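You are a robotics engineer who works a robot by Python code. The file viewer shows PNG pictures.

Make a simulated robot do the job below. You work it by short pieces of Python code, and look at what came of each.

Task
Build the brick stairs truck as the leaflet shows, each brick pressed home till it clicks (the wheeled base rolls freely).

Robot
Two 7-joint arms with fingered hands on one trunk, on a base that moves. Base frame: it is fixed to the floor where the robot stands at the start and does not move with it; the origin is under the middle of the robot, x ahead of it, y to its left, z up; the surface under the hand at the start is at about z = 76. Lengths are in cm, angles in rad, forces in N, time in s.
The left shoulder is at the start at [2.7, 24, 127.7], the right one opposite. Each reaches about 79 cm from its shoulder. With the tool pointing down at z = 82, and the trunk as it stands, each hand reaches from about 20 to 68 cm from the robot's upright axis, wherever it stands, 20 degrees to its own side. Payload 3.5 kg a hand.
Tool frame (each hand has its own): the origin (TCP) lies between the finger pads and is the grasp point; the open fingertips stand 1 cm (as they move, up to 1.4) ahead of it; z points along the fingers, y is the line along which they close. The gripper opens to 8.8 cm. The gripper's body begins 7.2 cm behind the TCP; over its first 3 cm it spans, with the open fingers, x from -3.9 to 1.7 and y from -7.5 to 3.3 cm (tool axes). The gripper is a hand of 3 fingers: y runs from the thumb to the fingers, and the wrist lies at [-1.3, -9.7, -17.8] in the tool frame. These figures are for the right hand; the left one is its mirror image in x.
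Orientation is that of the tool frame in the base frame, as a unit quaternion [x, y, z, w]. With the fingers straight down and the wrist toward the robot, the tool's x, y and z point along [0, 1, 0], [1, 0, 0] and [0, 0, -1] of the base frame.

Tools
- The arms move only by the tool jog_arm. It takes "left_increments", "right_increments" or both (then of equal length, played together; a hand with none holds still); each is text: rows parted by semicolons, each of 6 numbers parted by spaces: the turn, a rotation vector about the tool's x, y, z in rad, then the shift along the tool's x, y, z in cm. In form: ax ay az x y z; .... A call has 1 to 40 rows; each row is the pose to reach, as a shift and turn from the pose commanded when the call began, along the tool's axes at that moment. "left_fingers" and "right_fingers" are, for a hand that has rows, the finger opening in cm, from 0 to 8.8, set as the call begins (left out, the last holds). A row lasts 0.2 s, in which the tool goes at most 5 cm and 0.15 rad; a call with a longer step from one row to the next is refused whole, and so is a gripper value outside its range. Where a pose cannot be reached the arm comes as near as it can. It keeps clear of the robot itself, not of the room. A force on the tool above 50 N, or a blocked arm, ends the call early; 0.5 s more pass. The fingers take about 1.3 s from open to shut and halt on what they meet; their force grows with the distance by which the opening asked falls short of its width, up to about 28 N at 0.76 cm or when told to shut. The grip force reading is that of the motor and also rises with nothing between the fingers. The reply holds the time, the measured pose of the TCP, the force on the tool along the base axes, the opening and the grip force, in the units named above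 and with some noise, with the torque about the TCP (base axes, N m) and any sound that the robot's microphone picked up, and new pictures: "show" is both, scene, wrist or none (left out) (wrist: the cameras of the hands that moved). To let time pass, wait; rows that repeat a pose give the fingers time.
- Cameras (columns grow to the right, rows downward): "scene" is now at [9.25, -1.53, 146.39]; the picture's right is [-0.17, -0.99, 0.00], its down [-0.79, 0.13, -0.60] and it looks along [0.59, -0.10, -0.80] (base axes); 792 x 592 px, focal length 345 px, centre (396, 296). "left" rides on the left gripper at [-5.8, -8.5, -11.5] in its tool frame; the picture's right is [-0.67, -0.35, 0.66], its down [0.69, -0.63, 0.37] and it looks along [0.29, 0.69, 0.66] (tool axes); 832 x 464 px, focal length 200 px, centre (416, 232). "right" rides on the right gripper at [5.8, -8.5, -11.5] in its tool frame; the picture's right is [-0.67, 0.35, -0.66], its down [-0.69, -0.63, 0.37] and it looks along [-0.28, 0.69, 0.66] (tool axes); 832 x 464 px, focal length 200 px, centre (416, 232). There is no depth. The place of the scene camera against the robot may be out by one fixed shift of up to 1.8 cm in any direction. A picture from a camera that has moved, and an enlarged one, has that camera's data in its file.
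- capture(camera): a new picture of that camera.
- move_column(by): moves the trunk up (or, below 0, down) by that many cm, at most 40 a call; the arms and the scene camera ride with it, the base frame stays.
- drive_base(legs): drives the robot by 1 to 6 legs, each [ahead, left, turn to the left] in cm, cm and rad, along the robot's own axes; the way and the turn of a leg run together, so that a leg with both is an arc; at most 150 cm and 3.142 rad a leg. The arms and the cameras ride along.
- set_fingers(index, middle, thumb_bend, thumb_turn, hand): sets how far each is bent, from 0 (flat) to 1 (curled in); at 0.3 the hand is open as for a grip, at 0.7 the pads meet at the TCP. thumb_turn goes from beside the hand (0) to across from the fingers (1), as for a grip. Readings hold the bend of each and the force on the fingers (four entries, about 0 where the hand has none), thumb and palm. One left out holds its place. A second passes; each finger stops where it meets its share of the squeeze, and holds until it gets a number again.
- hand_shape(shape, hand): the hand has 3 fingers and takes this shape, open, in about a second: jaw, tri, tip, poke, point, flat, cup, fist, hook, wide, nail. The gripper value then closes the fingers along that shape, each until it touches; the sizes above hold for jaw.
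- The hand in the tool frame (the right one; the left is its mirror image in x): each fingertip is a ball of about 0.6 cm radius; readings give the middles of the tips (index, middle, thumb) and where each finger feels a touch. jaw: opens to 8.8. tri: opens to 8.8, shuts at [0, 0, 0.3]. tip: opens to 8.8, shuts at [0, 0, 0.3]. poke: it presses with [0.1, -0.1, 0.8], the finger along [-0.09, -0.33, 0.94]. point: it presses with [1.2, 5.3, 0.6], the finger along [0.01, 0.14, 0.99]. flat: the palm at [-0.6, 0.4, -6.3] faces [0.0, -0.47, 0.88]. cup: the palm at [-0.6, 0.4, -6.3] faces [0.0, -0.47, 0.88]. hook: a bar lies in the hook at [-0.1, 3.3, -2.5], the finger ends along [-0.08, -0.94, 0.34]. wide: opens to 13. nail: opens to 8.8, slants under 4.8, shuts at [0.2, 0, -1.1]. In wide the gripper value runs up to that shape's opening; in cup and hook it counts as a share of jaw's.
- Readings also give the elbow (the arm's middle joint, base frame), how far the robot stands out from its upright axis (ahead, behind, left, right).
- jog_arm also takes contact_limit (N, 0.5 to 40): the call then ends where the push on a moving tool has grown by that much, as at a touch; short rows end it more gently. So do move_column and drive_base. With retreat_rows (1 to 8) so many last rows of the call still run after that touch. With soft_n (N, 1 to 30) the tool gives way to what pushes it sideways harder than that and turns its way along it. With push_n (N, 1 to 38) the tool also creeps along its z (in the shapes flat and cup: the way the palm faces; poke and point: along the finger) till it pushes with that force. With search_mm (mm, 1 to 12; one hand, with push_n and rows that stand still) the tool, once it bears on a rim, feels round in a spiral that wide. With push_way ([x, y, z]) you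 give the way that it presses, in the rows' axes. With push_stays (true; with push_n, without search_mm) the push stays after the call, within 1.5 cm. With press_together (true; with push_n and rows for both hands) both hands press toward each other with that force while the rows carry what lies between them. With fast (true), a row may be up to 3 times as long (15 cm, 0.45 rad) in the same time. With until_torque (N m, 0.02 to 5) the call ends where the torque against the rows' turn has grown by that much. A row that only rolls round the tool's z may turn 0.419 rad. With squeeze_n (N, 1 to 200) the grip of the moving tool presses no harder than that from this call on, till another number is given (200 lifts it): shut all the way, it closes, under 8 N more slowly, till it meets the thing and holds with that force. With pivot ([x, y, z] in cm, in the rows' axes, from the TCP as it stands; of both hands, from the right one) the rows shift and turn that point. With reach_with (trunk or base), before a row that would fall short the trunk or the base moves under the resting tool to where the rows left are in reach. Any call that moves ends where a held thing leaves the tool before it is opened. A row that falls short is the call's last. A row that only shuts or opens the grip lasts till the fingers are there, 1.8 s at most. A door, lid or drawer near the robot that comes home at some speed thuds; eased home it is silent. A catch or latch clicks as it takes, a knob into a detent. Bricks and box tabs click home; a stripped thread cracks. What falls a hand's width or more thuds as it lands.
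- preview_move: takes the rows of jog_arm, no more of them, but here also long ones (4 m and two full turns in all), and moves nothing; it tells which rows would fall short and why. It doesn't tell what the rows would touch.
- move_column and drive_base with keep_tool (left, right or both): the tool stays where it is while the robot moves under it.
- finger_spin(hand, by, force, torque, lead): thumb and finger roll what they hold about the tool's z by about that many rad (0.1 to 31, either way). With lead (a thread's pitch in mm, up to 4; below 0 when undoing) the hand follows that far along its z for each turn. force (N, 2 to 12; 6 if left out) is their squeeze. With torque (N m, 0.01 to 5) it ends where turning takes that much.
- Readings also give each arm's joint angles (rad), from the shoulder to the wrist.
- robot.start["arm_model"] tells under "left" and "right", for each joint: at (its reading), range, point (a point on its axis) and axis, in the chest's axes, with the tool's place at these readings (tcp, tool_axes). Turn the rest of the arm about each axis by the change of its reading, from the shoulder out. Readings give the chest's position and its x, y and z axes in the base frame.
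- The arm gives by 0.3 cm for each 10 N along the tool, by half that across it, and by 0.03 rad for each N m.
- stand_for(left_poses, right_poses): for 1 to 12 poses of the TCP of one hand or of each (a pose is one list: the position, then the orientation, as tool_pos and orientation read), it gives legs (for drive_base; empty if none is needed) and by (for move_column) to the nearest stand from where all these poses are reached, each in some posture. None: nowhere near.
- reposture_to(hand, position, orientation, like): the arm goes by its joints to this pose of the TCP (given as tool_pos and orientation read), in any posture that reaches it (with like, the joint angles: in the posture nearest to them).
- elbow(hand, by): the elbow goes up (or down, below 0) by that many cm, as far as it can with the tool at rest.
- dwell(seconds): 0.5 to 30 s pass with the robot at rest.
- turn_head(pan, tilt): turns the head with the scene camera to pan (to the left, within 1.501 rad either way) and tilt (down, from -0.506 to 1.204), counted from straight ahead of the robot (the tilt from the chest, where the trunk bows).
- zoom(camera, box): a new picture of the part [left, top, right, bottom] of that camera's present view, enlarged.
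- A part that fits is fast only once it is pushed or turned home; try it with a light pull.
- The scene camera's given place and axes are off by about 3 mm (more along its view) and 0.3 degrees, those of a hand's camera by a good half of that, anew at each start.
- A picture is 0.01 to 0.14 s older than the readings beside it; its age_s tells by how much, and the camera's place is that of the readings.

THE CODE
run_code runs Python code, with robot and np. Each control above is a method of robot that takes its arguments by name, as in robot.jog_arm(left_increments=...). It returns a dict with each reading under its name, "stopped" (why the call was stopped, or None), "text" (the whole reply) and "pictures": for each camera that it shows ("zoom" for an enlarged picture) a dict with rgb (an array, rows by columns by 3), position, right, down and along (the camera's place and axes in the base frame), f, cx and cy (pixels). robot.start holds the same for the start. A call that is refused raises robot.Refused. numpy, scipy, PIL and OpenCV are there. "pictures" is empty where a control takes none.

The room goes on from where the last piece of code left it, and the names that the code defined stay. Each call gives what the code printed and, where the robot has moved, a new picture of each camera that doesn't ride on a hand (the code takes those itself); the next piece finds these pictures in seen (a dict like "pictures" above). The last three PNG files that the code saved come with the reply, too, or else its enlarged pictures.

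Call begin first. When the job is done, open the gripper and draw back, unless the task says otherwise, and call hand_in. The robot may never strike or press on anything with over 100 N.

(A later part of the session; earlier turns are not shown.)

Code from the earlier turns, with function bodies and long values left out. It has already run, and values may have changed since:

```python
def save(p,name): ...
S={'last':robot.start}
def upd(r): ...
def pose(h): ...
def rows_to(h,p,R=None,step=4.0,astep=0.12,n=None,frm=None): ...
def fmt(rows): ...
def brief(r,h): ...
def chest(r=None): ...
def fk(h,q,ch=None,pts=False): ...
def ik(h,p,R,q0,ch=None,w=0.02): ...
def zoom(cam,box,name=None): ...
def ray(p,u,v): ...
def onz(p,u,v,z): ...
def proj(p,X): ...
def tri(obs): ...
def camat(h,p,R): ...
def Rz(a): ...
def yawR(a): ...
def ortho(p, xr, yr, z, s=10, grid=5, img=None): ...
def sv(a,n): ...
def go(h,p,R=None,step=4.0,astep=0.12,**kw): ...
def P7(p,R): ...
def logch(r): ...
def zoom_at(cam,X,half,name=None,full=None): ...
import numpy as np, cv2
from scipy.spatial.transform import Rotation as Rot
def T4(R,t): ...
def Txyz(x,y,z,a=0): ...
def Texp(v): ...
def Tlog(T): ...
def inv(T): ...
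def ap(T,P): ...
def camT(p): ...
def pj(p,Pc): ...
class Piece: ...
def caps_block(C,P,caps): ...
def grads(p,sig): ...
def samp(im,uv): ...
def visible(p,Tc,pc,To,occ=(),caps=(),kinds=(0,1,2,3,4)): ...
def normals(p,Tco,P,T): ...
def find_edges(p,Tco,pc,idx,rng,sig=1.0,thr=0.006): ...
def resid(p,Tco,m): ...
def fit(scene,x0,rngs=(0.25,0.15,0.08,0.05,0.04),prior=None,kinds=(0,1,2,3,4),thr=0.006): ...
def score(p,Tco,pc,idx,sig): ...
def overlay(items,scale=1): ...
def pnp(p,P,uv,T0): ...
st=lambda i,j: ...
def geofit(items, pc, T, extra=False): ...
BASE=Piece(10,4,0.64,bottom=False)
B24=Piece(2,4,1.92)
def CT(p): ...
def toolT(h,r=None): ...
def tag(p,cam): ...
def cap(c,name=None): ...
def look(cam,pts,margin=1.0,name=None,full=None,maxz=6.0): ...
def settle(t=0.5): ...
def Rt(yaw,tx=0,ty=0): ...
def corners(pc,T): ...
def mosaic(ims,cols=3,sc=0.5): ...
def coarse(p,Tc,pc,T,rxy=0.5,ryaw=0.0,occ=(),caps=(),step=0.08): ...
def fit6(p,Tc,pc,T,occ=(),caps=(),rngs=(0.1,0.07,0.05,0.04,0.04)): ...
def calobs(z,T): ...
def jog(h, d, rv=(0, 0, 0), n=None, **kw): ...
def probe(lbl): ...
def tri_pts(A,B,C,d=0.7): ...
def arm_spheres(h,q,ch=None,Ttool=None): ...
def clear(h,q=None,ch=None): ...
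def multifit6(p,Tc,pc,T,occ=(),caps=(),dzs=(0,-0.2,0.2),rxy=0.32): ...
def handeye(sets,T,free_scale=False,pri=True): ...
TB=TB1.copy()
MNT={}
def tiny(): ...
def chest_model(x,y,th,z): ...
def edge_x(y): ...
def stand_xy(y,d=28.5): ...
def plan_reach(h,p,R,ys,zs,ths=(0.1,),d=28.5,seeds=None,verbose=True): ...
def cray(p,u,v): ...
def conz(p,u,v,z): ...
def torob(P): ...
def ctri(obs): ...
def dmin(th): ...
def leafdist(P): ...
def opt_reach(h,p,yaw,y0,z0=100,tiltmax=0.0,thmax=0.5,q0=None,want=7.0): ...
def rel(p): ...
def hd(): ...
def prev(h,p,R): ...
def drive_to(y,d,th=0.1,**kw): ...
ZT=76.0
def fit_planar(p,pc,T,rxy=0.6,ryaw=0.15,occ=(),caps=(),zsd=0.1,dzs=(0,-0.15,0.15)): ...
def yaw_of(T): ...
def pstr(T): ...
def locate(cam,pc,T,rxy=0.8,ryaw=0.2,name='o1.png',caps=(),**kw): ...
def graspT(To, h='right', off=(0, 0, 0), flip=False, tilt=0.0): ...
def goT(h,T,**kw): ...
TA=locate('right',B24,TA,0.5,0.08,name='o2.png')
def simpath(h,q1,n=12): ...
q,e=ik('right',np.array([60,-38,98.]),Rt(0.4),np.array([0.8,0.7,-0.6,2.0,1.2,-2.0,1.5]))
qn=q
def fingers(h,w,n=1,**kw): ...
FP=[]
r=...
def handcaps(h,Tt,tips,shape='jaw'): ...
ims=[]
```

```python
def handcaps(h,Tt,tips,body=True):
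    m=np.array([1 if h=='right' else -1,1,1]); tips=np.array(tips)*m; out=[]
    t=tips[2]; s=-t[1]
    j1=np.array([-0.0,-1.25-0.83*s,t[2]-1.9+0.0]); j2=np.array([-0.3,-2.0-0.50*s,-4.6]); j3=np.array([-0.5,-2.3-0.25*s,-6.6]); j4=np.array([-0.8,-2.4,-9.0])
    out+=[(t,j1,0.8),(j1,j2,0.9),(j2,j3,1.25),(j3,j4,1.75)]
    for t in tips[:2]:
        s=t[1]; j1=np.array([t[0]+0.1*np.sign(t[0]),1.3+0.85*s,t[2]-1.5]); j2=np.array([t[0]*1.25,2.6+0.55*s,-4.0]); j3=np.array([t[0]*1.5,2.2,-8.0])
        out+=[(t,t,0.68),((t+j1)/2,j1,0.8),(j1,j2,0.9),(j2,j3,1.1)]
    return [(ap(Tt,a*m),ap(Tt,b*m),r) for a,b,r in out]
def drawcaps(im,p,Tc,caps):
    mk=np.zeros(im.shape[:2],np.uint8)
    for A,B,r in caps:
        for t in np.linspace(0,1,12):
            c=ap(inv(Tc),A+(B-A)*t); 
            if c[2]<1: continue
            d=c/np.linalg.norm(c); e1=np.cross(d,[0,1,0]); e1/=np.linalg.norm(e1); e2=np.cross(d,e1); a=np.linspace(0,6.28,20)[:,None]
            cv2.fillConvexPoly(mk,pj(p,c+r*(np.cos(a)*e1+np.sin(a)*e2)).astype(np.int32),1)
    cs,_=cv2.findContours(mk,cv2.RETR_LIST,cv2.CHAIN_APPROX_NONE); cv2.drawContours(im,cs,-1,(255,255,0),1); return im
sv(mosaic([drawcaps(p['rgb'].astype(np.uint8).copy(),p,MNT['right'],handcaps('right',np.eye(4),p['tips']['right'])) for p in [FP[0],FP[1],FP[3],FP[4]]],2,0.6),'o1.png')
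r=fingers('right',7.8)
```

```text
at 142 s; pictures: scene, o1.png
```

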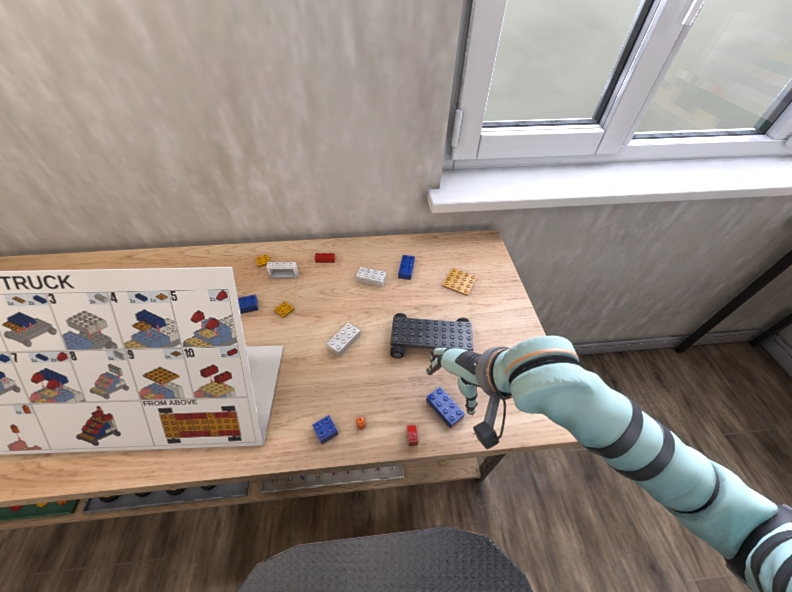

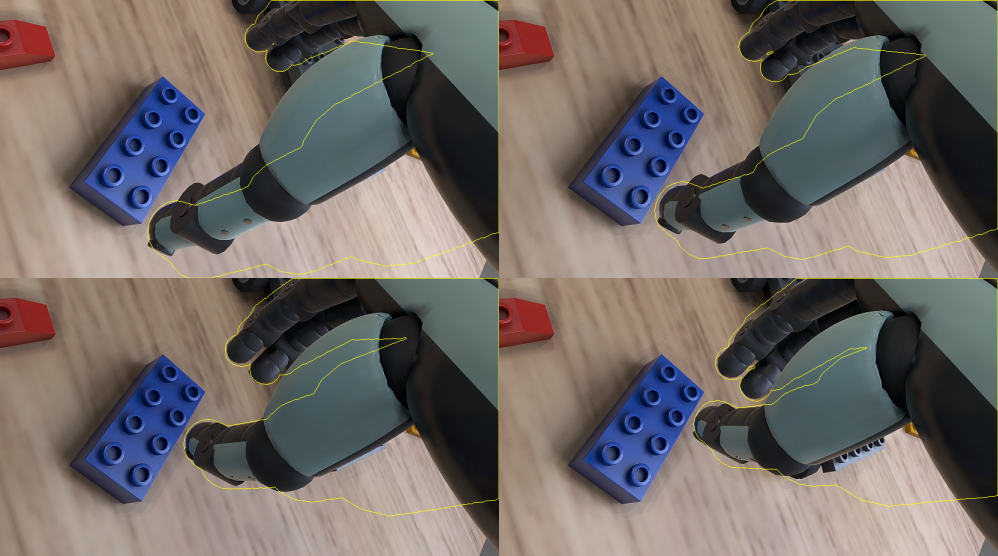

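```python
def bp(p,u,v,rr,z):
    T=MNT['right']; d=T[:3,:3]@[(u/0.6-p['cx'])/p['f'],(v/0.6-p['cy'])/p['f'],1]; t=(z-T[2,3])/d[2]; return np.r_[T[:3,3]+d*t,rr/0.6*t/p['f']]
TH0=np.array([bp(FP[0],*a) for a in ((203,218,33,-1.7),(275,183,40,-4.0),(325,135,68,-5.7),(370,100,62,-7.2))])
TH1=np.array([bp(FP[4],*a) for a in ((234,149,29,-1.7),(296,159,39,-4.0),(336,107,66,-5.7),(371,94,62,-7.2))])
print(TH0,TH1)
def handcaps(h,Tt,tips):
    m=np.array([1 if h=='right' else -1,1,1]); tips=np.array(tips)*m; out=[]
    t=tips[2]; k=(-t[1]-1.35)/(4.48-1.35); J=TH1+(TH0-TH1)*k
    out+=[(t,J[0,:3],0.72),(J[0,:3],J[0,:3],J[0,3]+0.08),(J[0,:3],J[1,:3],0.8),(J[1,:3],J[1,:3],J[1,3]+.1),((J[1,:3]+J[2,:3])/2,J[2,:3],1.25),(J[2,:3],J[3,:3],J[2,3]+0.05),(J[3,:3],np.array([-1,-3,-12]),2.0)]
    for t in tips[:2]:
        s=t[1]; j1=np.array([t[0]+0.1*np.sign(t[0]),1.3+0.85*s,t[2]-1.5]); j2=np.array([t[0]*1.25,2.6+0.55*s,-4.0]); j3=np.array([t[0]*1.5,2.2,-8.0])
        out+=[(t,t,0.68),((t+j1)/2,j1,0.8),(j1,j2,0.9),(j2,j3,1.1)]
    return [(ap(Tt,a*m),ap(Tt,b*m),r) for a,b,r in out]
def toolfrom(p): return CT(p)@inv(MNT[p['cam']])
def own_caps(p): return handcaps(p['cam'],toolfrom(p),p['tips'][p['cam']])
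def look_fit(h,pc,T,rxy=0.4,ryaw=0.06,name='o2.png',occ=()):
    p=look(h,corners(pc,T),rxy+0.6); caps=own_caps(p); T2,info=fit_planar(p,pc,T,rxy,ryaw,occ=occ,caps=caps)
    if name: sv(drawcaps(overlay([(p,CT(p),pc,T2,occ,caps)]),p,CT(p),caps),name)
    E=inv(toolfrom(p))@T2; print(h,pstr(T2),'inl %.2f'%info['inl'],'in tool',E[:3,3]); return T2,E,p
def jogT(h,D,n=None,**kw):
    # D: motion of the tool in its own frame
    v=Tlog(D); n=n or max(1,int(np.ceil(max(np.linalg.norm(v[:3])/2.5,np.linalg.norm(v[3:])/0.08))))
    rows=[np.r_[v[3:],v[:3]]*(i+1)/n for i in range(n)]
    r=upd(robot.jog_arm(**{h+'_increments':fmt(rows)},**kw))
    if 'out of reach' in r['text']: print('!!',[l for l in r['text'].split('\n') if 'reach' in l or 'stopped' in l])
    return r
r=goT('right',graspT(TA,off=(-0.1,0,4.0))); settle()
TA,E,p=look_fit('right',B24,TA)
r=jogT('right',graspT(E,off=(-0.1,0,1.35)),contact_limit=5); r=settle(); print(brief(r,'right'))
TA,E,p=look_fit('right',B24,TA,name='o1.png')
```

```text
[[ 0.247 -4.467 -1.7    0.899]
 [ 0.069 -3.611 -4.     1.001]
 [ 0.439 -2.843 -5.7    1.582]
 [ 0.858 -2.66  -7.2    1.287]] [[ 0.302 -2.199 -1.7    0.905]
 [-0.314 -2.612 -4.     1.056]
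 [ 0.348 -1.885 -5.7    1.652]
 [ 0.864 -2.492 -7.2    1.305]]
right [49.46 -24.19 75.91 yaw -0.914] inl 0.95 in tool [-0.033  0.148  3.936]
right t=145.5 pos=[49.28, -23.98, 77.13] F=[0.5, 0.6, 0.7] M=[0.01, 0.01, 0.01] w=7.89 g=0.0 stop=None
right [49.40 -24.23 76.02 yaw -0.913] inl 0.93 in tool [-0.337 -0.039  1.306]
at 146 s; pictures: scene, o2.png, o1.png
```

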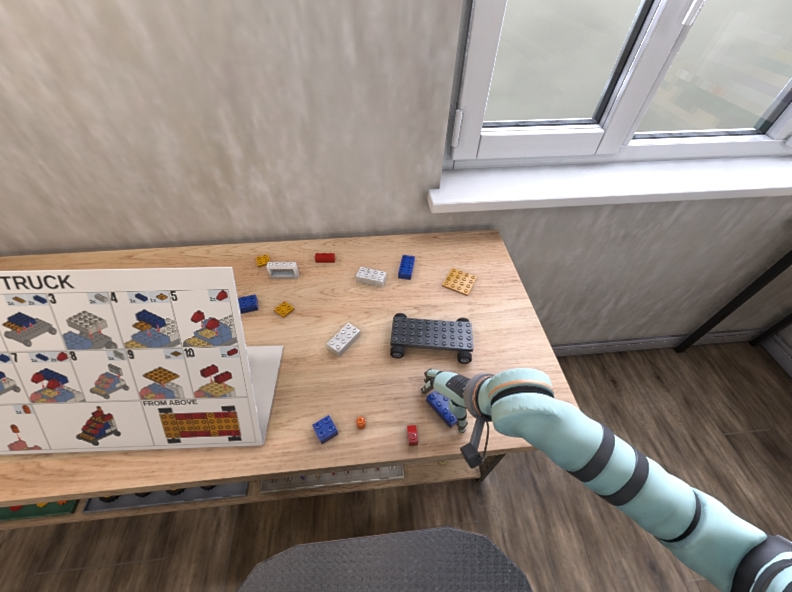

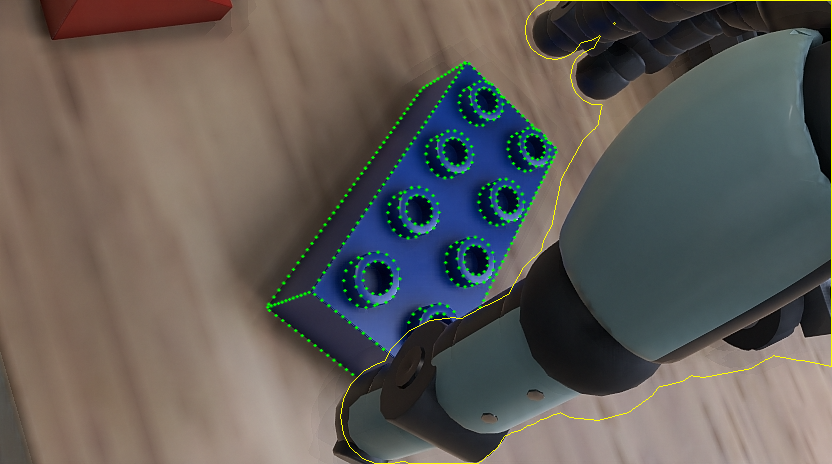

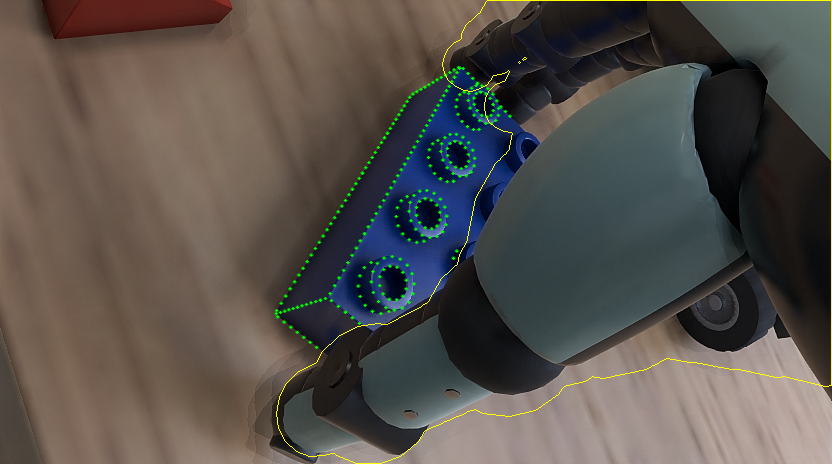

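```python
r=jogT('right',graspT(E,off=(-0.1,0,1.35))); r=settle()
TA,E,p=look_fit('right',B24,TA,name=None)
r=fingers('right',0); print(brief(r,'right'),r['right_fingertips'],r['right_finger forces']); r=settle()
print(r['text'])
r=jog('right',[0,0,2],n=2); r=jog('right',[0,0,4]); r=settle(); print(brief(r,'right'),r['right_fingertips'],r['right_finger forces'])
def inhand(h,pc,E,name='o1.png',rxy=0.32,dzs=(0,-0.15,0.15)):
    Tt=toolT(h); p=look(h,corners(pc,Tt@E),0.9); Tc=MNT[h]; caps=handcaps(h,np.eye(4),p['tips'][h])
    E2,info=multifit6(p,Tc,pc,E,caps=caps,dzs=dzs,rxy=rxy)
    if name: sv(drawcaps(overlay([(p,Tc,pc,E2,[],caps)]),p,Tc,caps),name)
    print('in hand',Tlog(graspT(E2))[3:],E2[:3,3],'inl %.2f'%info['inl'],info['sd']); return E2
EH=inhand('right',B24,E)
```

```text
right [49.51 -24.15 75.94 yaw -0.915] inl 0.95 in tool [-0.161  0.01   1.401]
right t=148.5 pos=[49.26, -24.14, 77.3] F=[1.0, -0.4, -0.6] M=[0.02, 0.04, 0.0] w=5.96 g=28.1 stop=None [[0.53, 3.66, 0.4], [-1.03, 3.68, 0.26], [0.07, -3.37, 0.3]] [8.3, 5.3, 0.0, 0.0, 13.5, 0.0]
time: 149.0
left_tool_pos: [15.27, 31.94, 68.21]
left_orientation: [0.51, 0.86, -0.002, 0.0]
left_ft_force: [0.9, -0.9, 0.9]
left_mean force: [-0.14, 0.07, 0.02]
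left_moment: [0.01, 0.0, -0.01]
left_width: 8.82
left_gripper_force: 0.0
left_shape: jaw
left_bend: [0.3, 0.3, 0.3, 0.97]
left_finger forces: [0.1, 0.1, 0.1, 0.0, 0.1, 0.0]
left_fingertips: [[-0.44, 4.85, 0.19], [0.91, 5.06, 0.31], [0.03, -5.06, 0.2]]
left_joint angles: [-0.511, 1.464, -1.002, 1.995, -0.658, -1.016, 2.819]
left_elbow: [4.02, 38.47, 112.99]
right_tool_pos: [49.26, -24.14, 77.31]
right_orientation: [0.439, 0.898, 0.003, -0.002]
right_ft_force: [-0.1, 0.4, 0.2]
right_mean force: [-0.07, -0.15, 0.03]
right_moment: [0.02, 0.05, 0.0]
right_width: 5.22
right_gripper_force: 28.3
right_shape: jaw
right_bend: [0.42, 0.42, 0.5, 0.99]
right_finger forces: [17.1, 10.5, 0.0, 0.0, 27.5, 0.0]
right_fingertips: [[0.55, 3.62, 0.39], [-0.93, 3.69, 0.33], [-0.01, -3.35, 0.29]]
right_touch: [[0.53, 3.4, 0.4], [-0.99, 3.37, 0.31], [0.05, -3.01, 0.24]]
right_joint angles: [0.183, 0.625, -0.606, 2.157, 0.756, -1.375, 0.707]
right_elbow: [24.83, -53.89, 91.58]
trunk travel left (down, up): [-24.7, 20.8]
robot x, y, heading: [11.32, -14.52, 0.09]
stands out: [42.7, 25.6, 60.4, 47.5]
chest position: [12.17, -14.58, 117.07]
chest axes: [[0.989, 0.0919, -0.1155], [-0.0927, 0.9957, -0.0009], [0.1149, 0.0116, 0.9933]]
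head pan, tilt: [-0.099, 0.75]
stops so far: 1
right t=151.2 pos=[49.35, -24.1, 83.38] F=[-0.1, 0.7, 0.1] M=[0.0, -0.02, 0.01] w=5.08 g=28.4 stop=None [[0.55, 3.62, 0.39], [-1.01, 3.64, 0.29], [0.08, -3.39, 0.26]] [17.0, 10.0, 0.1, 0.0, 27.0, 0.0]
in hand [-0.004 -0.021  0.008] [-0.155  0.211  1.407] inl 0.95 [0.017 0.043 0.044 0.006 0.005 0.003]
at 151 s; pictures: scene, o1.png
```

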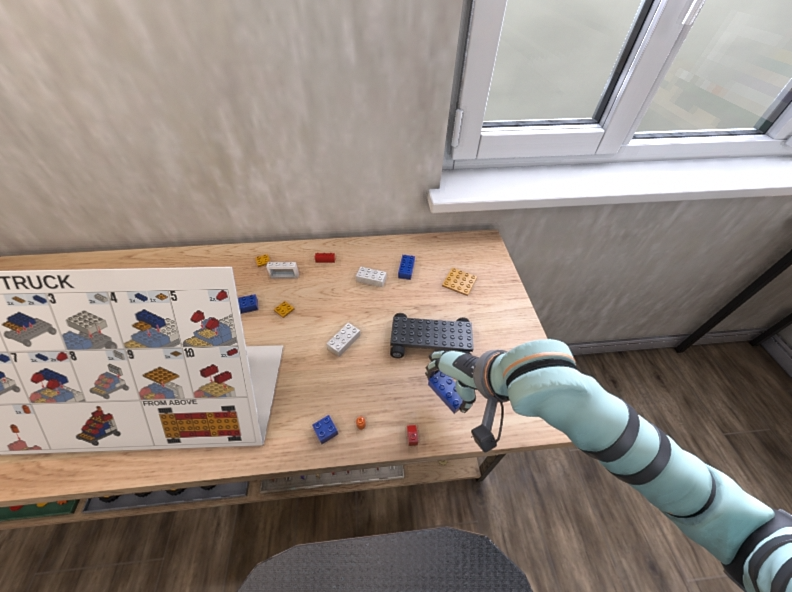

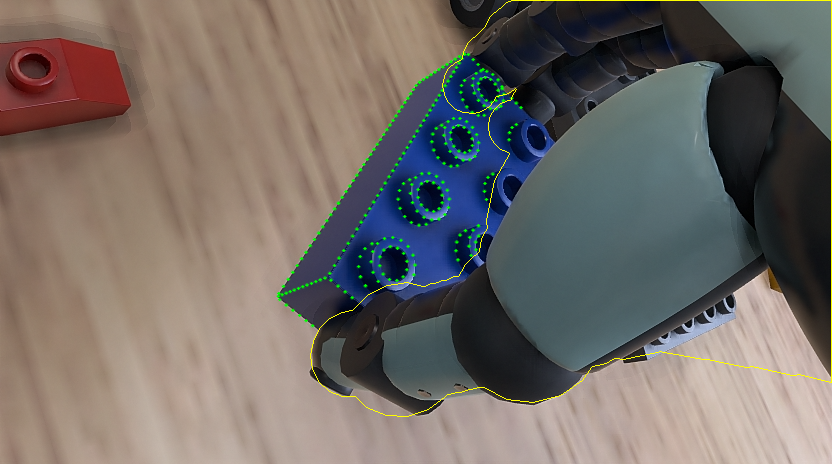

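```python
ASM=[(BASE,np.eye(4),'base')]
def slot(i,j,z,yaw=0): return Txyz((i-4.5)*1.6,(j-1.5)*1.6,0.64+z,yaw)
def asm_items(p,Tc,Tt,occ=(),caps=()):
    allp=[(pc,Tt@T) for pc,T,_ in ASM]
    return [(p,Tc,pc,T,[o for k2,o in enumerate(allp) if k2!=k]+list(occ),caps) for k,(pc,T) in enumerate(allp)]
def asm_pts(Tt): return np.concatenate([corners(pc,Tt@T) for pc,T,_ in ASM])
class Merged:
    # the visible points of the whole assembly, as one piece
    def __init__(s,p,Tc,Tt,occ,caps):
        P=[];T=[];K=[]
        for (p_,Tc_,pc,To,oc,cp),(_,Tl,_) in zip(asm_items(p,Tc,Tt,occ,caps),ASM):
            i=visible(p,Tc,pc,To,oc,cp); P.append(ap(Tl,pc.P[i])); T.append(pc.T[i]@Tl[:3,:3].T); K.append(pc.K[i])
        s.P=np.concatenate(P); s.T=np.concatenate(T); s.K=np.concatenate(K); s.a=8; s.b=3.2
    def blocks(s,C,P): return np.zeros(len(P),bool)
def fit_truck(p,Tc,Tt,occ=(),caps=(),rxy=0.4,dzs=(0,-0.15,0.15),ryaw=0.0,tiltsd=0.003):
    m=Merged(p,Tc,Tt,occ,caps); best=None
    for dz in dzs:
        T1,s=coarse(p,Tc,m,Tt@Txyz(0,0,dz),rxy,ryaw)
        x,info=fit(lambda x:[(p,Tc,m,T1@Texp(x),[],[])],np.zeros(6),(0.12,0.1,0.08,0.06,0.05),prior=[9,9,9,tiltsd,tiltsd,9])
        if best is None or info['inl']>best[1]['inl']: best=(T1@Texp(x),info)
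    T1=best[0]; m=Merged(p,Tc,T1,occ,caps)
    x,info=fit(lambda x:[(p,Tc,m,T1@Texp(x),[],[])],np.zeros(6),(0.06,0.05,0.04,0.04),prior=[9,9,9,tiltsd,tiltsd,9])
    return T1@Texp(x),info
def level(T): return Txyz(*T[:3,3],yaw_of(T))
def measure(h,pc,tgt,name='o1.png',rxy=0.4,held=True,show=True,ryaw=0.0):
    """returns the held piece's pose in its target slot's frame"""
    global TB,EH,TTRK
    full=cap(h); pt=look(h,asm_pts(TB),0.3,full=full); Tt=toolfrom(pt); caps=own_caps(pt); occ=[]
    if held:
        ph=look(h,corners(pc,Tt@EH),0.8,full=full); c0=handcaps(h,np.eye(4),ph['tips'][h])
        EH,ih=multifit6(ph,MNT[h],pc,EH,caps=c0,dzs=(0,-0.1,0.1),rxy=0.16); occ=[(pc,Tt@EH)]
    T2,it=fit_truck(pt,CT(pt),TB,occ,caps,rxy,ryaw=ryaw); TB=level(T2); TTRK=inv(Tt)@T2
    if held:
        Er=inv(TTRK@tgt)@EH
        if show: print('err',Tlog(Er),'inl %.2f/%.2f'%(ih['inl'],it['inl']),'truck',pstr(TB),'hand',EH[:3,3])
    else:
        Er=None
        if show: print('truck',pstr(TB),'inl %.2f'%it['inl'],Tlog(inv(TB)@T2)[3:])
    if name:
        items=asm_items(pt,CT(pt),T2,occ,caps)+([(pt,CT(pt),pc,Tt@EH,[],caps)] if held else [])
        sv(overlay(items),name)
    return Er
def correct(h,tgt,dz,**kw):
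    return jogT(h,TTRK@tgt@Txyz(0,0,dz)@inv(EH),**kw)
tgt=slot(4.5,1.5,0)
r=goT('right',TB@tgt@Txyz(0,0,4)@inv(EH)); r=goT('right',TB@tgt@Txyz(0,0,1.6)@inv(EH)); settle()
Er=measure('right',B24,tgt)
for k in range(3):
    r=correct('right',tgt,0.75); settle(); Er=measure('right',B24,tgt)
ps=look('scene',asm_pts(TB),0.5,name='z1.png')
```

```text
err [-0.013  0.037  1.616  0.004  0.005 -0.003] inl 0.95/0.84 truck [63.75 -22.84 78.56 yaw -1.663] hand [-0.152  0.198  1.414]
err [-0.072 -0.035  0.88   0.001  0.003  0.005] inl 0.94/0.84 truck [63.67 -22.96 78.44 yaw -1.664] hand [-0.154  0.198  1.413]
err [ 0.027  0.021  0.803  0.    -0.005 -0.022] inl 0.94/0.85 truck [63.60 -22.97 78.53 yaw -1.663] hand [-0.181  0.193  1.406]
err [ 0.013 -0.136  0.815 -0.002  0.003  0.001] inl 0.94/0.86 truck [63.73 -22.75 78.46 yaw -1.663] hand [-0.181  0.197  1.412]
at 158 s; pictures: scene, o1.png, z1.png
```

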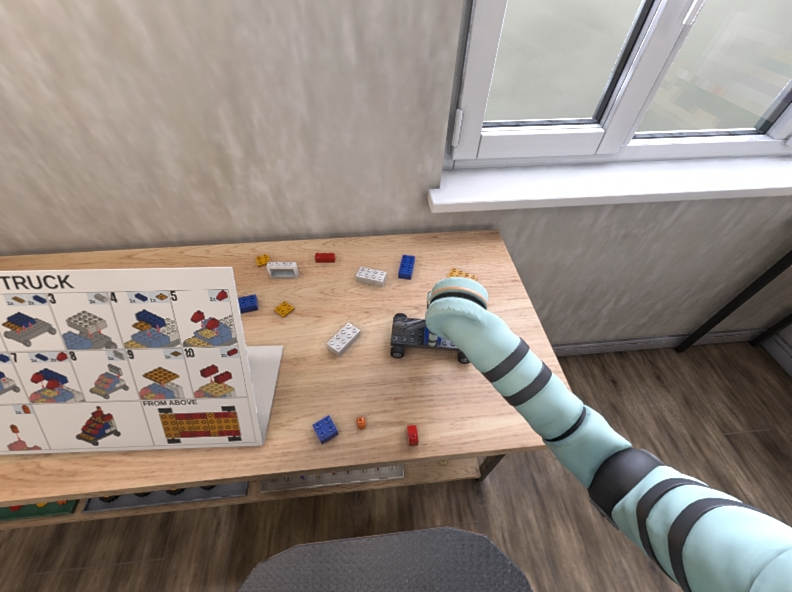

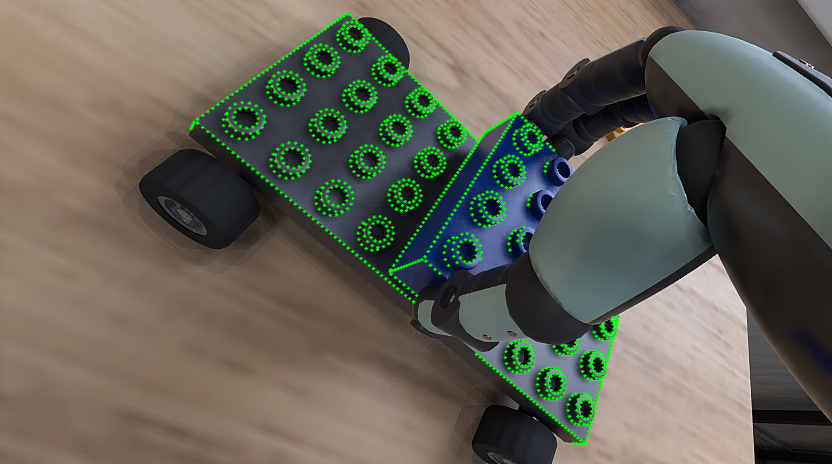

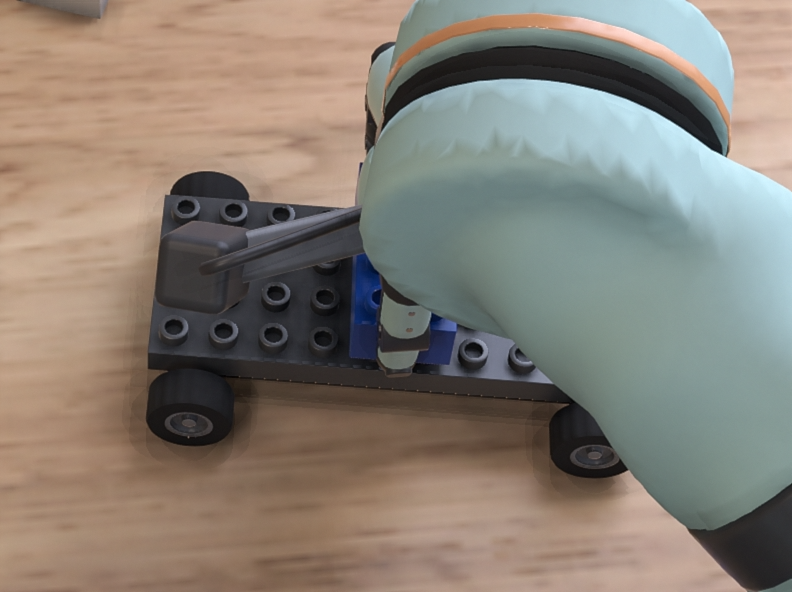

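```python
def snd(r): 
    return [l for l in r['text'].split('\n') if any(k in l.lower() for k in ('sound','click','heard','stopped','search','thud','microphone','felt','sank','slid','left the'))]
def servo(h,tgt,Er,dz,gain=0.7,**kw):
    e=Tlog(Er); want=np.r_[e[:2]*(1-gain),dz,e[3:]*(1-gain)]
    return jogT(h,TTRK@tgt@Texp(want)@inv(EH),**kw)
for dz in (0.62,0.55,0.5):
    r=servo('right',tgt,Er,dz,contact_limit=4); print(r['stopped'],snd(r)); r=settle(); print(r['right_mean force'],end=' '); Er=measure('right',B24,tgt,rxy=0.24)
    if dz<0.6 and np.abs(Er[:2,3]).max()<0.05: break
r=servo('right',tgt,Er,0.15,contact_limit=4); print(r['stopped'],snd(r)); r=settle(); print(r['right_mean force'],end=' '); Er=measure('right',B24,tgt,rxy=0.24)
```

```text
None []
[-0.11, -0.28, 0.13] err [ 0.075 -0.096  0.617 -0.003 -0.003  0.031] inl 0.95/0.85 truck [63.70 -22.84 78.40 yaw -1.665] hand [-0.229  0.185  1.408]
None []
[-0.29, -0.13, -0.26] err [ 0.043 -0.032  0.471 -0.003 -0.001  0.   ] inl 0.95/0.84 truck [63.57 -22.94 78.45 yaw -1.664] hand [-0.187  0.185  1.412]
None []
[0.27, -0.47, 2.73] err [ 0.014  0.018  0.324 -0.003 -0.002  0.001] inl 0.95/0.85 truck [63.75 -22.84 78.42 yaw -1.663] hand [-0.188  0.187  1.396]
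at 161 s; pictures: scene, o1.png
```

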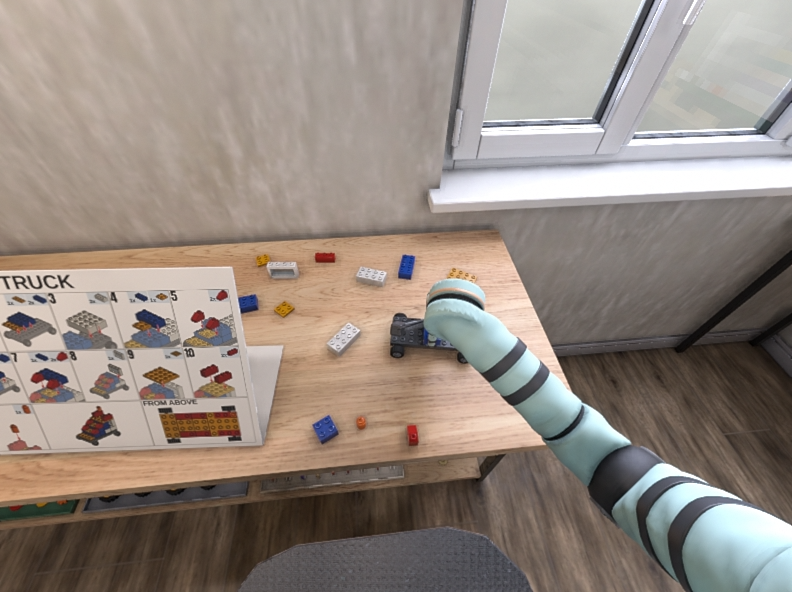

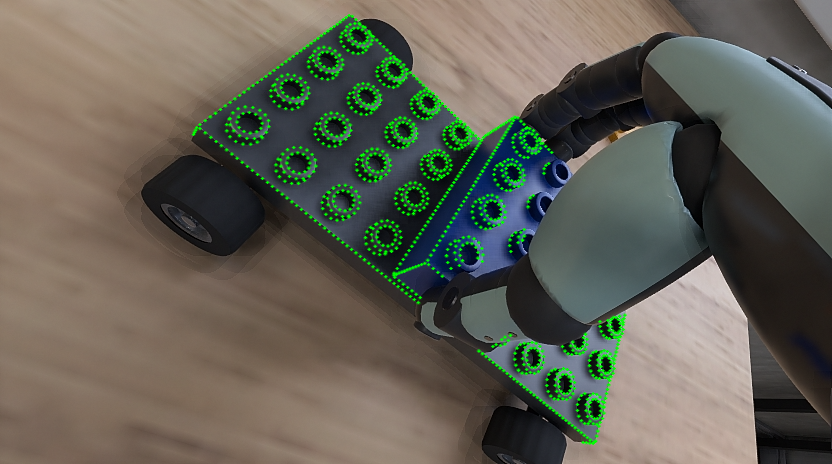

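```python
for k in range(5):
    r=jog('right',[0,0,-0.25]); s=snd(r); r=settle(); print(s,snd(r),r['right_mean force'],r['right_moment'],end=' '); Er=measure('right',B24,tgt,rxy=0.24)
    if s or snd(r) or Er[2,3]<0.06 or r['right_mean force'][2]>30: break
```

```text
[] [] [0.67, 0.09, 7.05] [0.01, -0.03, 0.05] err [ 0.014  0.02   0.303  0.    -0.004  0.001] inl 0.93/0.86 truck [63.81 -22.81 78.55 yaw -1.663] hand [-0.192  0.194  1.36 ]
[] [] [1.08, -0.15, 12.21] [0.01, -0.02, 0.07] err [ 0.014  0.018  0.288  0.003 -0.008  0.001] inl 0.95/0.86 truck [63.63 -22.76 78.52 yaw -1.663] hand [-0.205  0.195  1.317]
[] [] [1.34, -0.17, 17.33] [-0.01, -0.06, 0.04] err [ 0.019  0.031  0.252  0.006 -0.015  0.   ] inl 0.95/0.85 truck [63.74 -22.83 78.48 yaw -1.664] hand [-0.213  0.211  1.279]
[] [] [1.38, -0.28, 18.32] [-0.04, 0.01, 0.04] err [ 0.006 -0.023  0.23   0.002 -0.068 -0.002] inl 0.95/0.85 truck [63.72 -22.80 78.57 yaw -1.664] hand [-0.264  0.169  1.201]
[] [] [-0.22, -0.23, 19.59] [-0.06, -0.01, 0.07] err [ 0.02   0.017  0.047  0.004 -0.04   0.001] inl 0.94/0.84 truck [63.55 -22.91 78.56 yaw -1.665] hand [-0.256  0.185  1.229]
at 166 s; pictures: scene, o1.png
```

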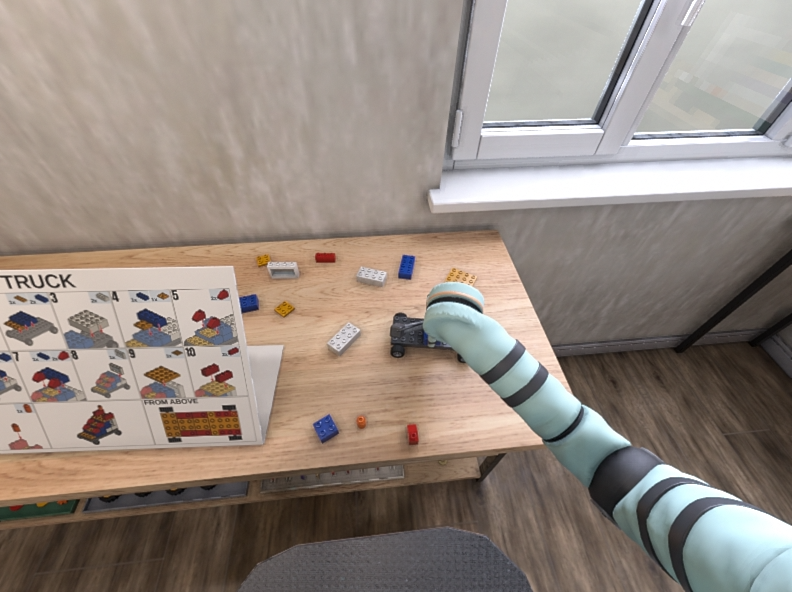

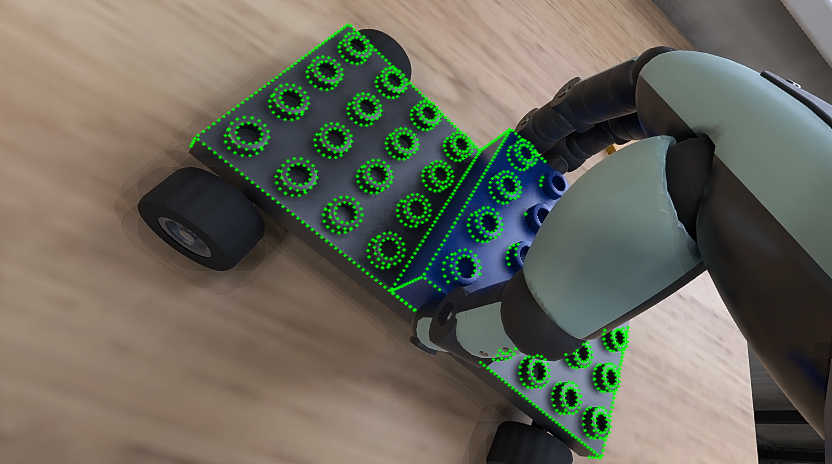

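```python
print([l for l in r['text'].split('\n') if not l.startswith('left')][-8:])
r=jog('right',[0,0,-0.2]); print([l for l in r['text'].split('\n') if not l.startswith('left')]); r=settle(); print(snd(r),r['right_mean force'],end=' '); Er=measure('right',B24,tgt,rxy=0.24)
```

```text
['right_elbow: [33.64, -42.92, 90.61]', 'trunk travel left (down, up): [-24.7, 20.8]', 'robot x, y, heading: [11.32, -14.52, 0.09]', 'stands out: [56.9, 25.6, 60.5, 36.9]', 'chest position: [11.85, -14.46, 117.03]', 'chest axes: [[0.9892, 0.0919, -0.1139], [-0.0927, 0.9957, -0.0018], [0.1133, 0.0124, 0.9935]]', 'head pan, tilt: [-0.099, 0.75]', 'stops so far: 1']
['time: 166.6', 'right_tool_pos: [63.48, -22.51, 80.38]', 'right_orientation: [0.738, 0.675, 0.009, -0.003]', 'right_ft_force: [1.4, -0.3, 22.0]', 'right_moment: [0.02, 0.03, 0.04]', 'right_width: 5.03', 'right_gripper_force: 27.8', 'right_shape: jaw', 'right_bend: [0.42, 0.42, 0.52, 1.0]', 'right_finger forces: [17.7, 11.0, 0.1, 0.0, 27.5, 0.0]', 'right_fingertips: [[0.53, 3.59, 0.41], [-0.86, 3.68, 0.3], [-0.04, -3.29, 0.32]]', 'right_touch: [[0.53, 3.26, 0.45], [-0.87, 3.29, 0.31], [-0.01, -3.08, 0.28]]', 'right_joint angles: [0.515, 0.305, -0.506, 1.758, 0.546, -1.782, 1.408]', 'right_elbow: [33.64, -42.92, 90.61]', "right joints allow a turn about the tool's z of: [1.047, -5.061]", 'trunk travel left (down, up): [-24.7, 20.8]', 'robot x, y, heading: [11.32, -14.52, 0.09]', 'stands out: [56.9, 25.6, 60.5, 36.9]', 'chest position: [11.83, -14.45, 117.04]', 'chest axes: [[0.9893, 0.0918, -0.1137], [-0.0927, 0.9957, -0.0019], [0.1131, 0.0124, 0.9935]]', 'head pan, tilt: [-0.099, 0.75]', 'heard: click', 'stops so far: 1']
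[] [1.21, -0.07, 22.51] err [ 0.015  0.018 -0.023  0.002 -0.001  0.001] inl 0.92/0.84 truck [63.68 -22.84 78.54 yaw -1.662] hand [-0.226  0.185  1.207]
at 167 s; pictures: scene, o1.png
```

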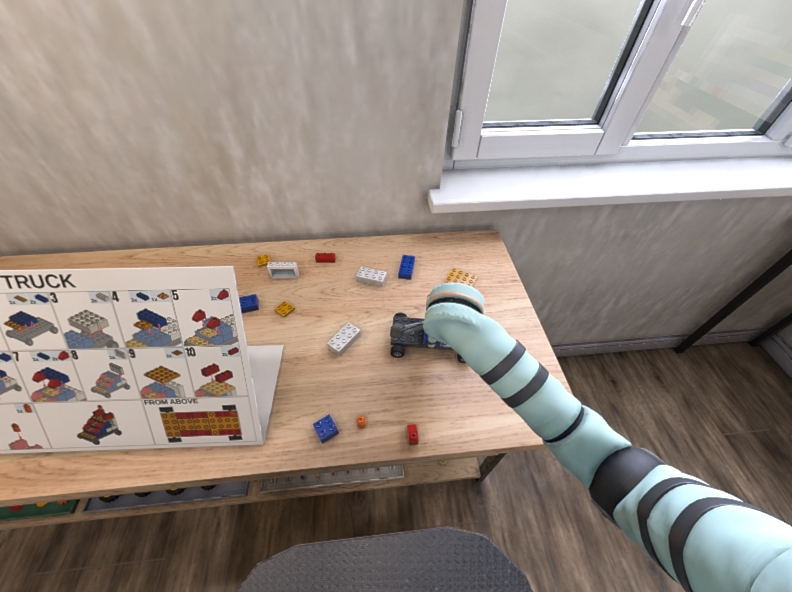

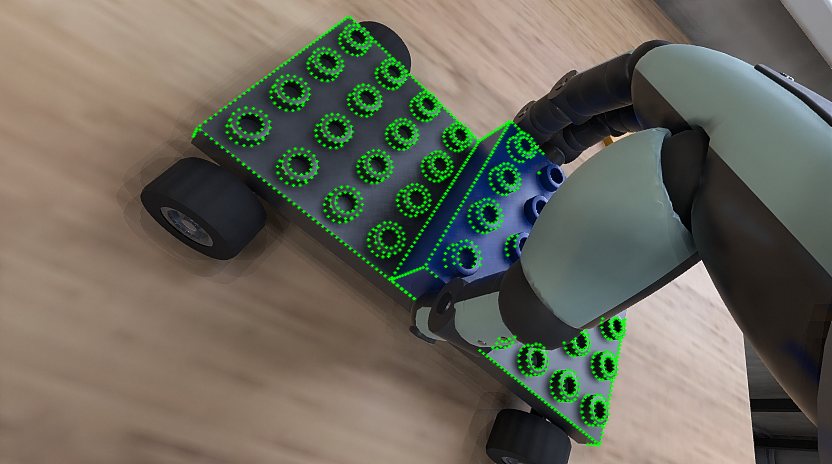

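```python
HEARD=[]
def upd(r):
    if 'left_tool_pos' in r: S['last']=r
    for l in r['text'].split('\n'):
        if l.startswith('heard'): HEARD.append((r['time'],l)); print('   >>',r['time'],l)
    return r
def force(h):
    r=settle(); return np.array(r[h+'_mean force'])
def release(h,w,up=5):
    F=force(h)
    if F[2]>4: jog(h,[0,0,(F[2]-2)*0.04]); F=force(h)
    r=fingers(h,w); r=settle(); print('released',F,r[h+'_width'],r[h+'_mean force'],r[h+'_finger forces'])
    r=jog(h,[0,0,1.5],contact_limit=5); 
    if r['stopped']: print(r['stopped']); return r
    return jog(h,[0,0,up-1.5])
r=release('right',7.8,7)
ASM.append((B24,tgt,'blue45')); settle(); measure('right',None,None,held=False)
res=opt_reach('right',np.array([84.5,-18,77.3]),-0.15,-5,thmax=0); print(res)
```

```text
released [-1.44  0.24  7.34] 7.71 [0.54, -0.07, 0.66] [0.0, 0.0, 0.1, 0.0, 0.1, 0.0]
truck [63.63 -22.81 78.49 yaw -1.661] inl 0.80 [ 0.    -0.001  0.   ]
{'h': 'right', 'err': 0.0, 'clear': (20.1, 'fore'), 'yaw': -0.15, 'y': np.float64(19.5), 'th': np.float64(0.1), 'z': np.float64(112.0), 'tilt': np.float64(0.0), 'q': [0.89, 0.86, -0.5, 0.94, 1.07, -1.03, 0.66], 'el': [46.0, -20.0, 99.0]}
at 174 s; pictures: scene, o1.png
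```

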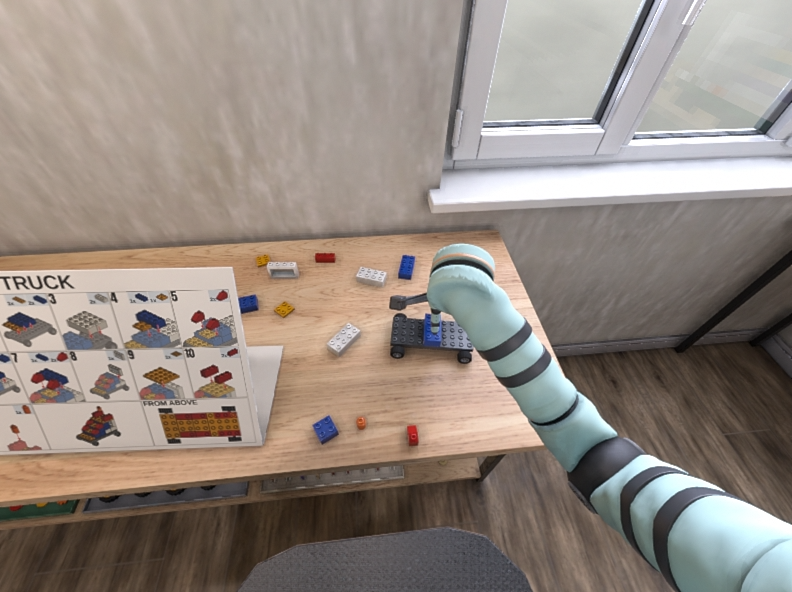

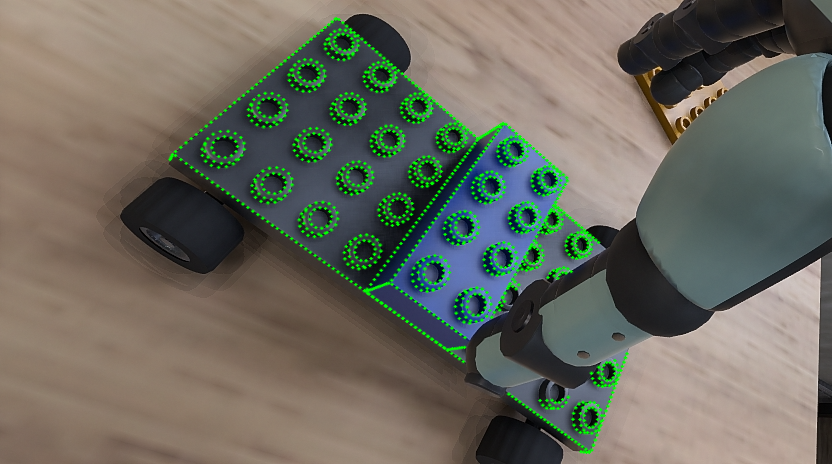

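```python
def col_to(z,**kw):
    r=upd(robot.move_column(by=float(z-S['last']['chest position'][2]),**kw)); print('chest',r['chest position'],r['stopped'],'L',r['left_tool_pos'],'R',r['right_tool_pos'],r['stands out'],clear('left'),clear('right')); return r
r=go('right',[62,-34,96],Rt(0))
TBl2=locate('scene',B24,Txyz(84.5,-18.3,ZT,-0.15-np.pi/2),1.2,0.2)
r=drive_to(-4,25); print(r['left_tool_pos'],r['right_tool_pos'],clear('right'))
r=col_to(111)
print(prev('right',graspT(TBl2,off=(0,0,1.3))[:3,3],Rot.from_matrix(graspT(TBl2)[:3,:3])))
```

```text
scene [84.31 -18.49 75.81 yaw -1.757] inl 0.71 s 0.62
at [15.17, -3.96, 0.094] edge 24.7 None
[18.97, 42.28, 68.28] [65.55, -23.65, 96.29] (22.5, 'cam')
chest [17.84, -3.93, 110.92] None L [18.88, 42.05, 62.35] R [65.43, -23.68, 90.39] [54.6, 26.4, 51.1, 30.0] (19.5, 'fing') (22.1, 'cam')
every row is in reach
at 178 s; pictures: scene, o1.png
```

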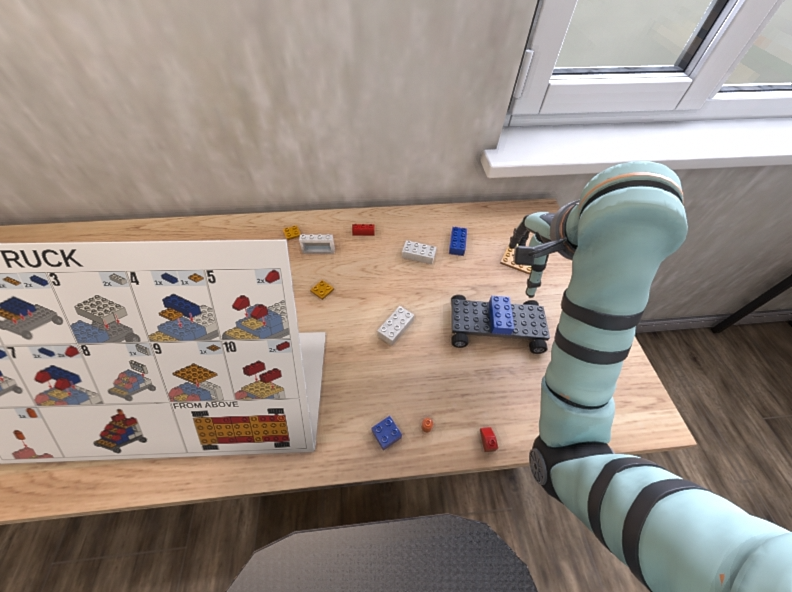

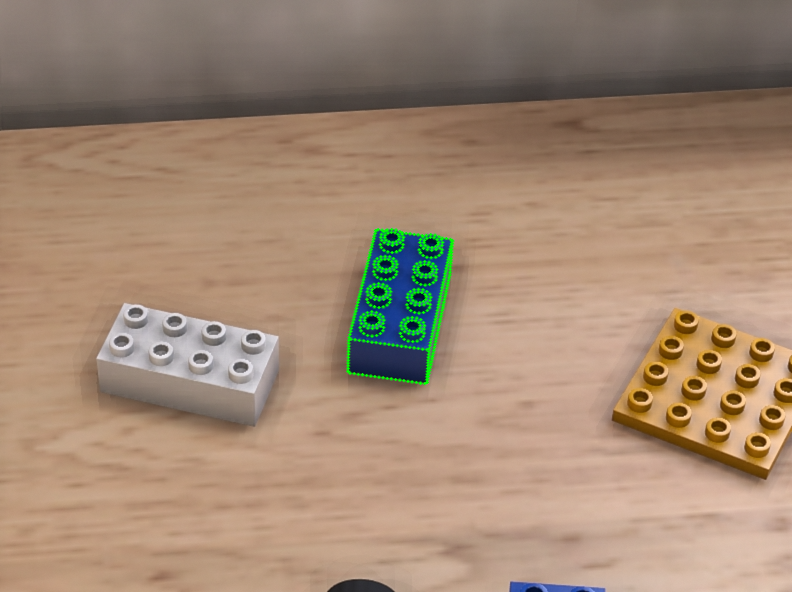

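```python
def armz(h,q=None,ch=None):
    q=S['last'][h+'_joint angles'] if q is None else q
    sp=[s for s in arm_spheres(h,q,ch) if s[2] in('upper','fore','wrist') and s[0][0]+s[1]>edge_x(s[0][1])-2]
    return round(float(min([s[0][2]-s[1] for s in sp]+[200])),1)
def stat(h):
    r=S['last']; print(h,'tcp',r[h+'_tool_pos'],'elbow',r[h+'_elbow'],'q',r[h+'_joint angles'],'leaf',clear(h),'armz',armz(h))
stat('right')
if S['last']['right_elbow'][2]<96:
    r=upd(robot.elbow(hand='right',by=float(99-S['last']['right_elbow'][2]))); stat('right')
def pick(h,pc,T,off,w,flip=False,tilt=0.0,hover=5.0,sq=200,lift=4.0,tol=0.12,close=True,rxy=0.5,ryaw=0.1):
    global EH
    off=np.array(off,float); G_=lambda T,dz: graspT(T,h,off+[0,0,dz],flip,tilt)
    r=goT(h,G_(T,hover),**{h+'_fingers':w}); settle(); stat(h)
    T,E,p=look_fit(h,pc,T,rxy,ryaw,name='o2.png')
    r=jogT(h,G_(E,2.2)); settle(); T,E,p=look_fit(h,pc,T,0.3,0.04,name='o2.png')
    for k in range(4):
        r=jogT(h,G_(E,0),contact_limit=4); 
        if r['stopped']: print('STOP',r['stopped'],snd(r))
        r=settle(); T,E,p=look_fit(h,pc,T,0.2,0.02,name='o2.png'); d=G_(E,0)[:3,3]
        if np.abs(d).max()<tol or np.linalg.norm(r[h+'_mean force'])>2: break
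    stat(h); print('F',r[h+'_mean force']); EH=E
    if close: grip(h,pc,sq,lift)
    return T
def grip(h,pc,sq=200,lift=4.0):
    global EH
    r=fingers(h,0,squeeze_n=sq); r=settle(); print('grip',r[h+'_width'],r[h+'_finger forces'],r[h+'_fingertips'],r[h+'_mean force'])
    jog(h,[0,0,1.5],n=2); jog(h,[0,0,lift-1.5]); r=settle(); print(r[h+'_finger forces']); EH=inhand(h,pc,EH)
pick('right',B24,TBl2,(-0.1,0,1.35),7.8);
```

```text
right tcp [65.43, -23.68, 90.39] elbow [40.09, -25.73, 84.21] q [0.635, 0.047, 0.201, 2.244, 1.105, -2.717, 1.187] leaf (22.1, 'cam') armz 78.2
right tcp [65.5, -23.7, 90.34] elbow [42.93, -48.99, 98.28] q [0.737, 1.037, -0.419, 2.257, 1.388, -2.025, 1.717] leaf (22.1, 'cam') armz 92.5
right tcp [84.09, -18.13, 82.07] elbow [51.38, -34.74, 96.88] q [1.087, 0.586, -0.637, 1.274, 0.927, -1.604, 1.401] leaf (22.2, 'cam') armz 90.6
right [84.07 -18.51 75.92 yaw -1.758] inl 0.90 in tool [-0.428  0.002  6.151]
right [84.06 -18.57 76.01 yaw -1.761] inl 0.94 in tool [-0.026 -0.03   3.473]
right [84.08 -18.49 76.00 yaw -1.762] inl 0.94 in tool [ 0.126 -0.026  1.373]
right [84.08 -18.48 76.06 yaw -1.763] inl 0.94 in tool [-0.189 -0.005  1.366]
right tcp [84.19, -18.51, 77.24] elbow [50.26, -34.71, 95.28] q [1.038, 0.555, -0.674, 1.199, 0.822, -1.456, 1.375] leaf (21.8, 'cam') armz 85.9
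F [0.18, -0.02, -0.18]
grip 5.01 [18.0, 10.2, 0.1, 0.1, 28.1, 0.0] [[0.42, 3.51, 0.26], [-0.99, 3.47, 0.38], [-0.06, -3.37, 0.34]] [-0.06, -0.22, 0.3]
[17.9, 10.1, 0.0, 0.1, 28.0, 0.0]
in hand [-0.001  0.01   0.013] [-0.151  0.084  1.31 ] inl 0.92 [0.016 0.039 0.041 0.006 0.005 0.003]
at 190 s; pictures: scene, o2.png, o1.png
```

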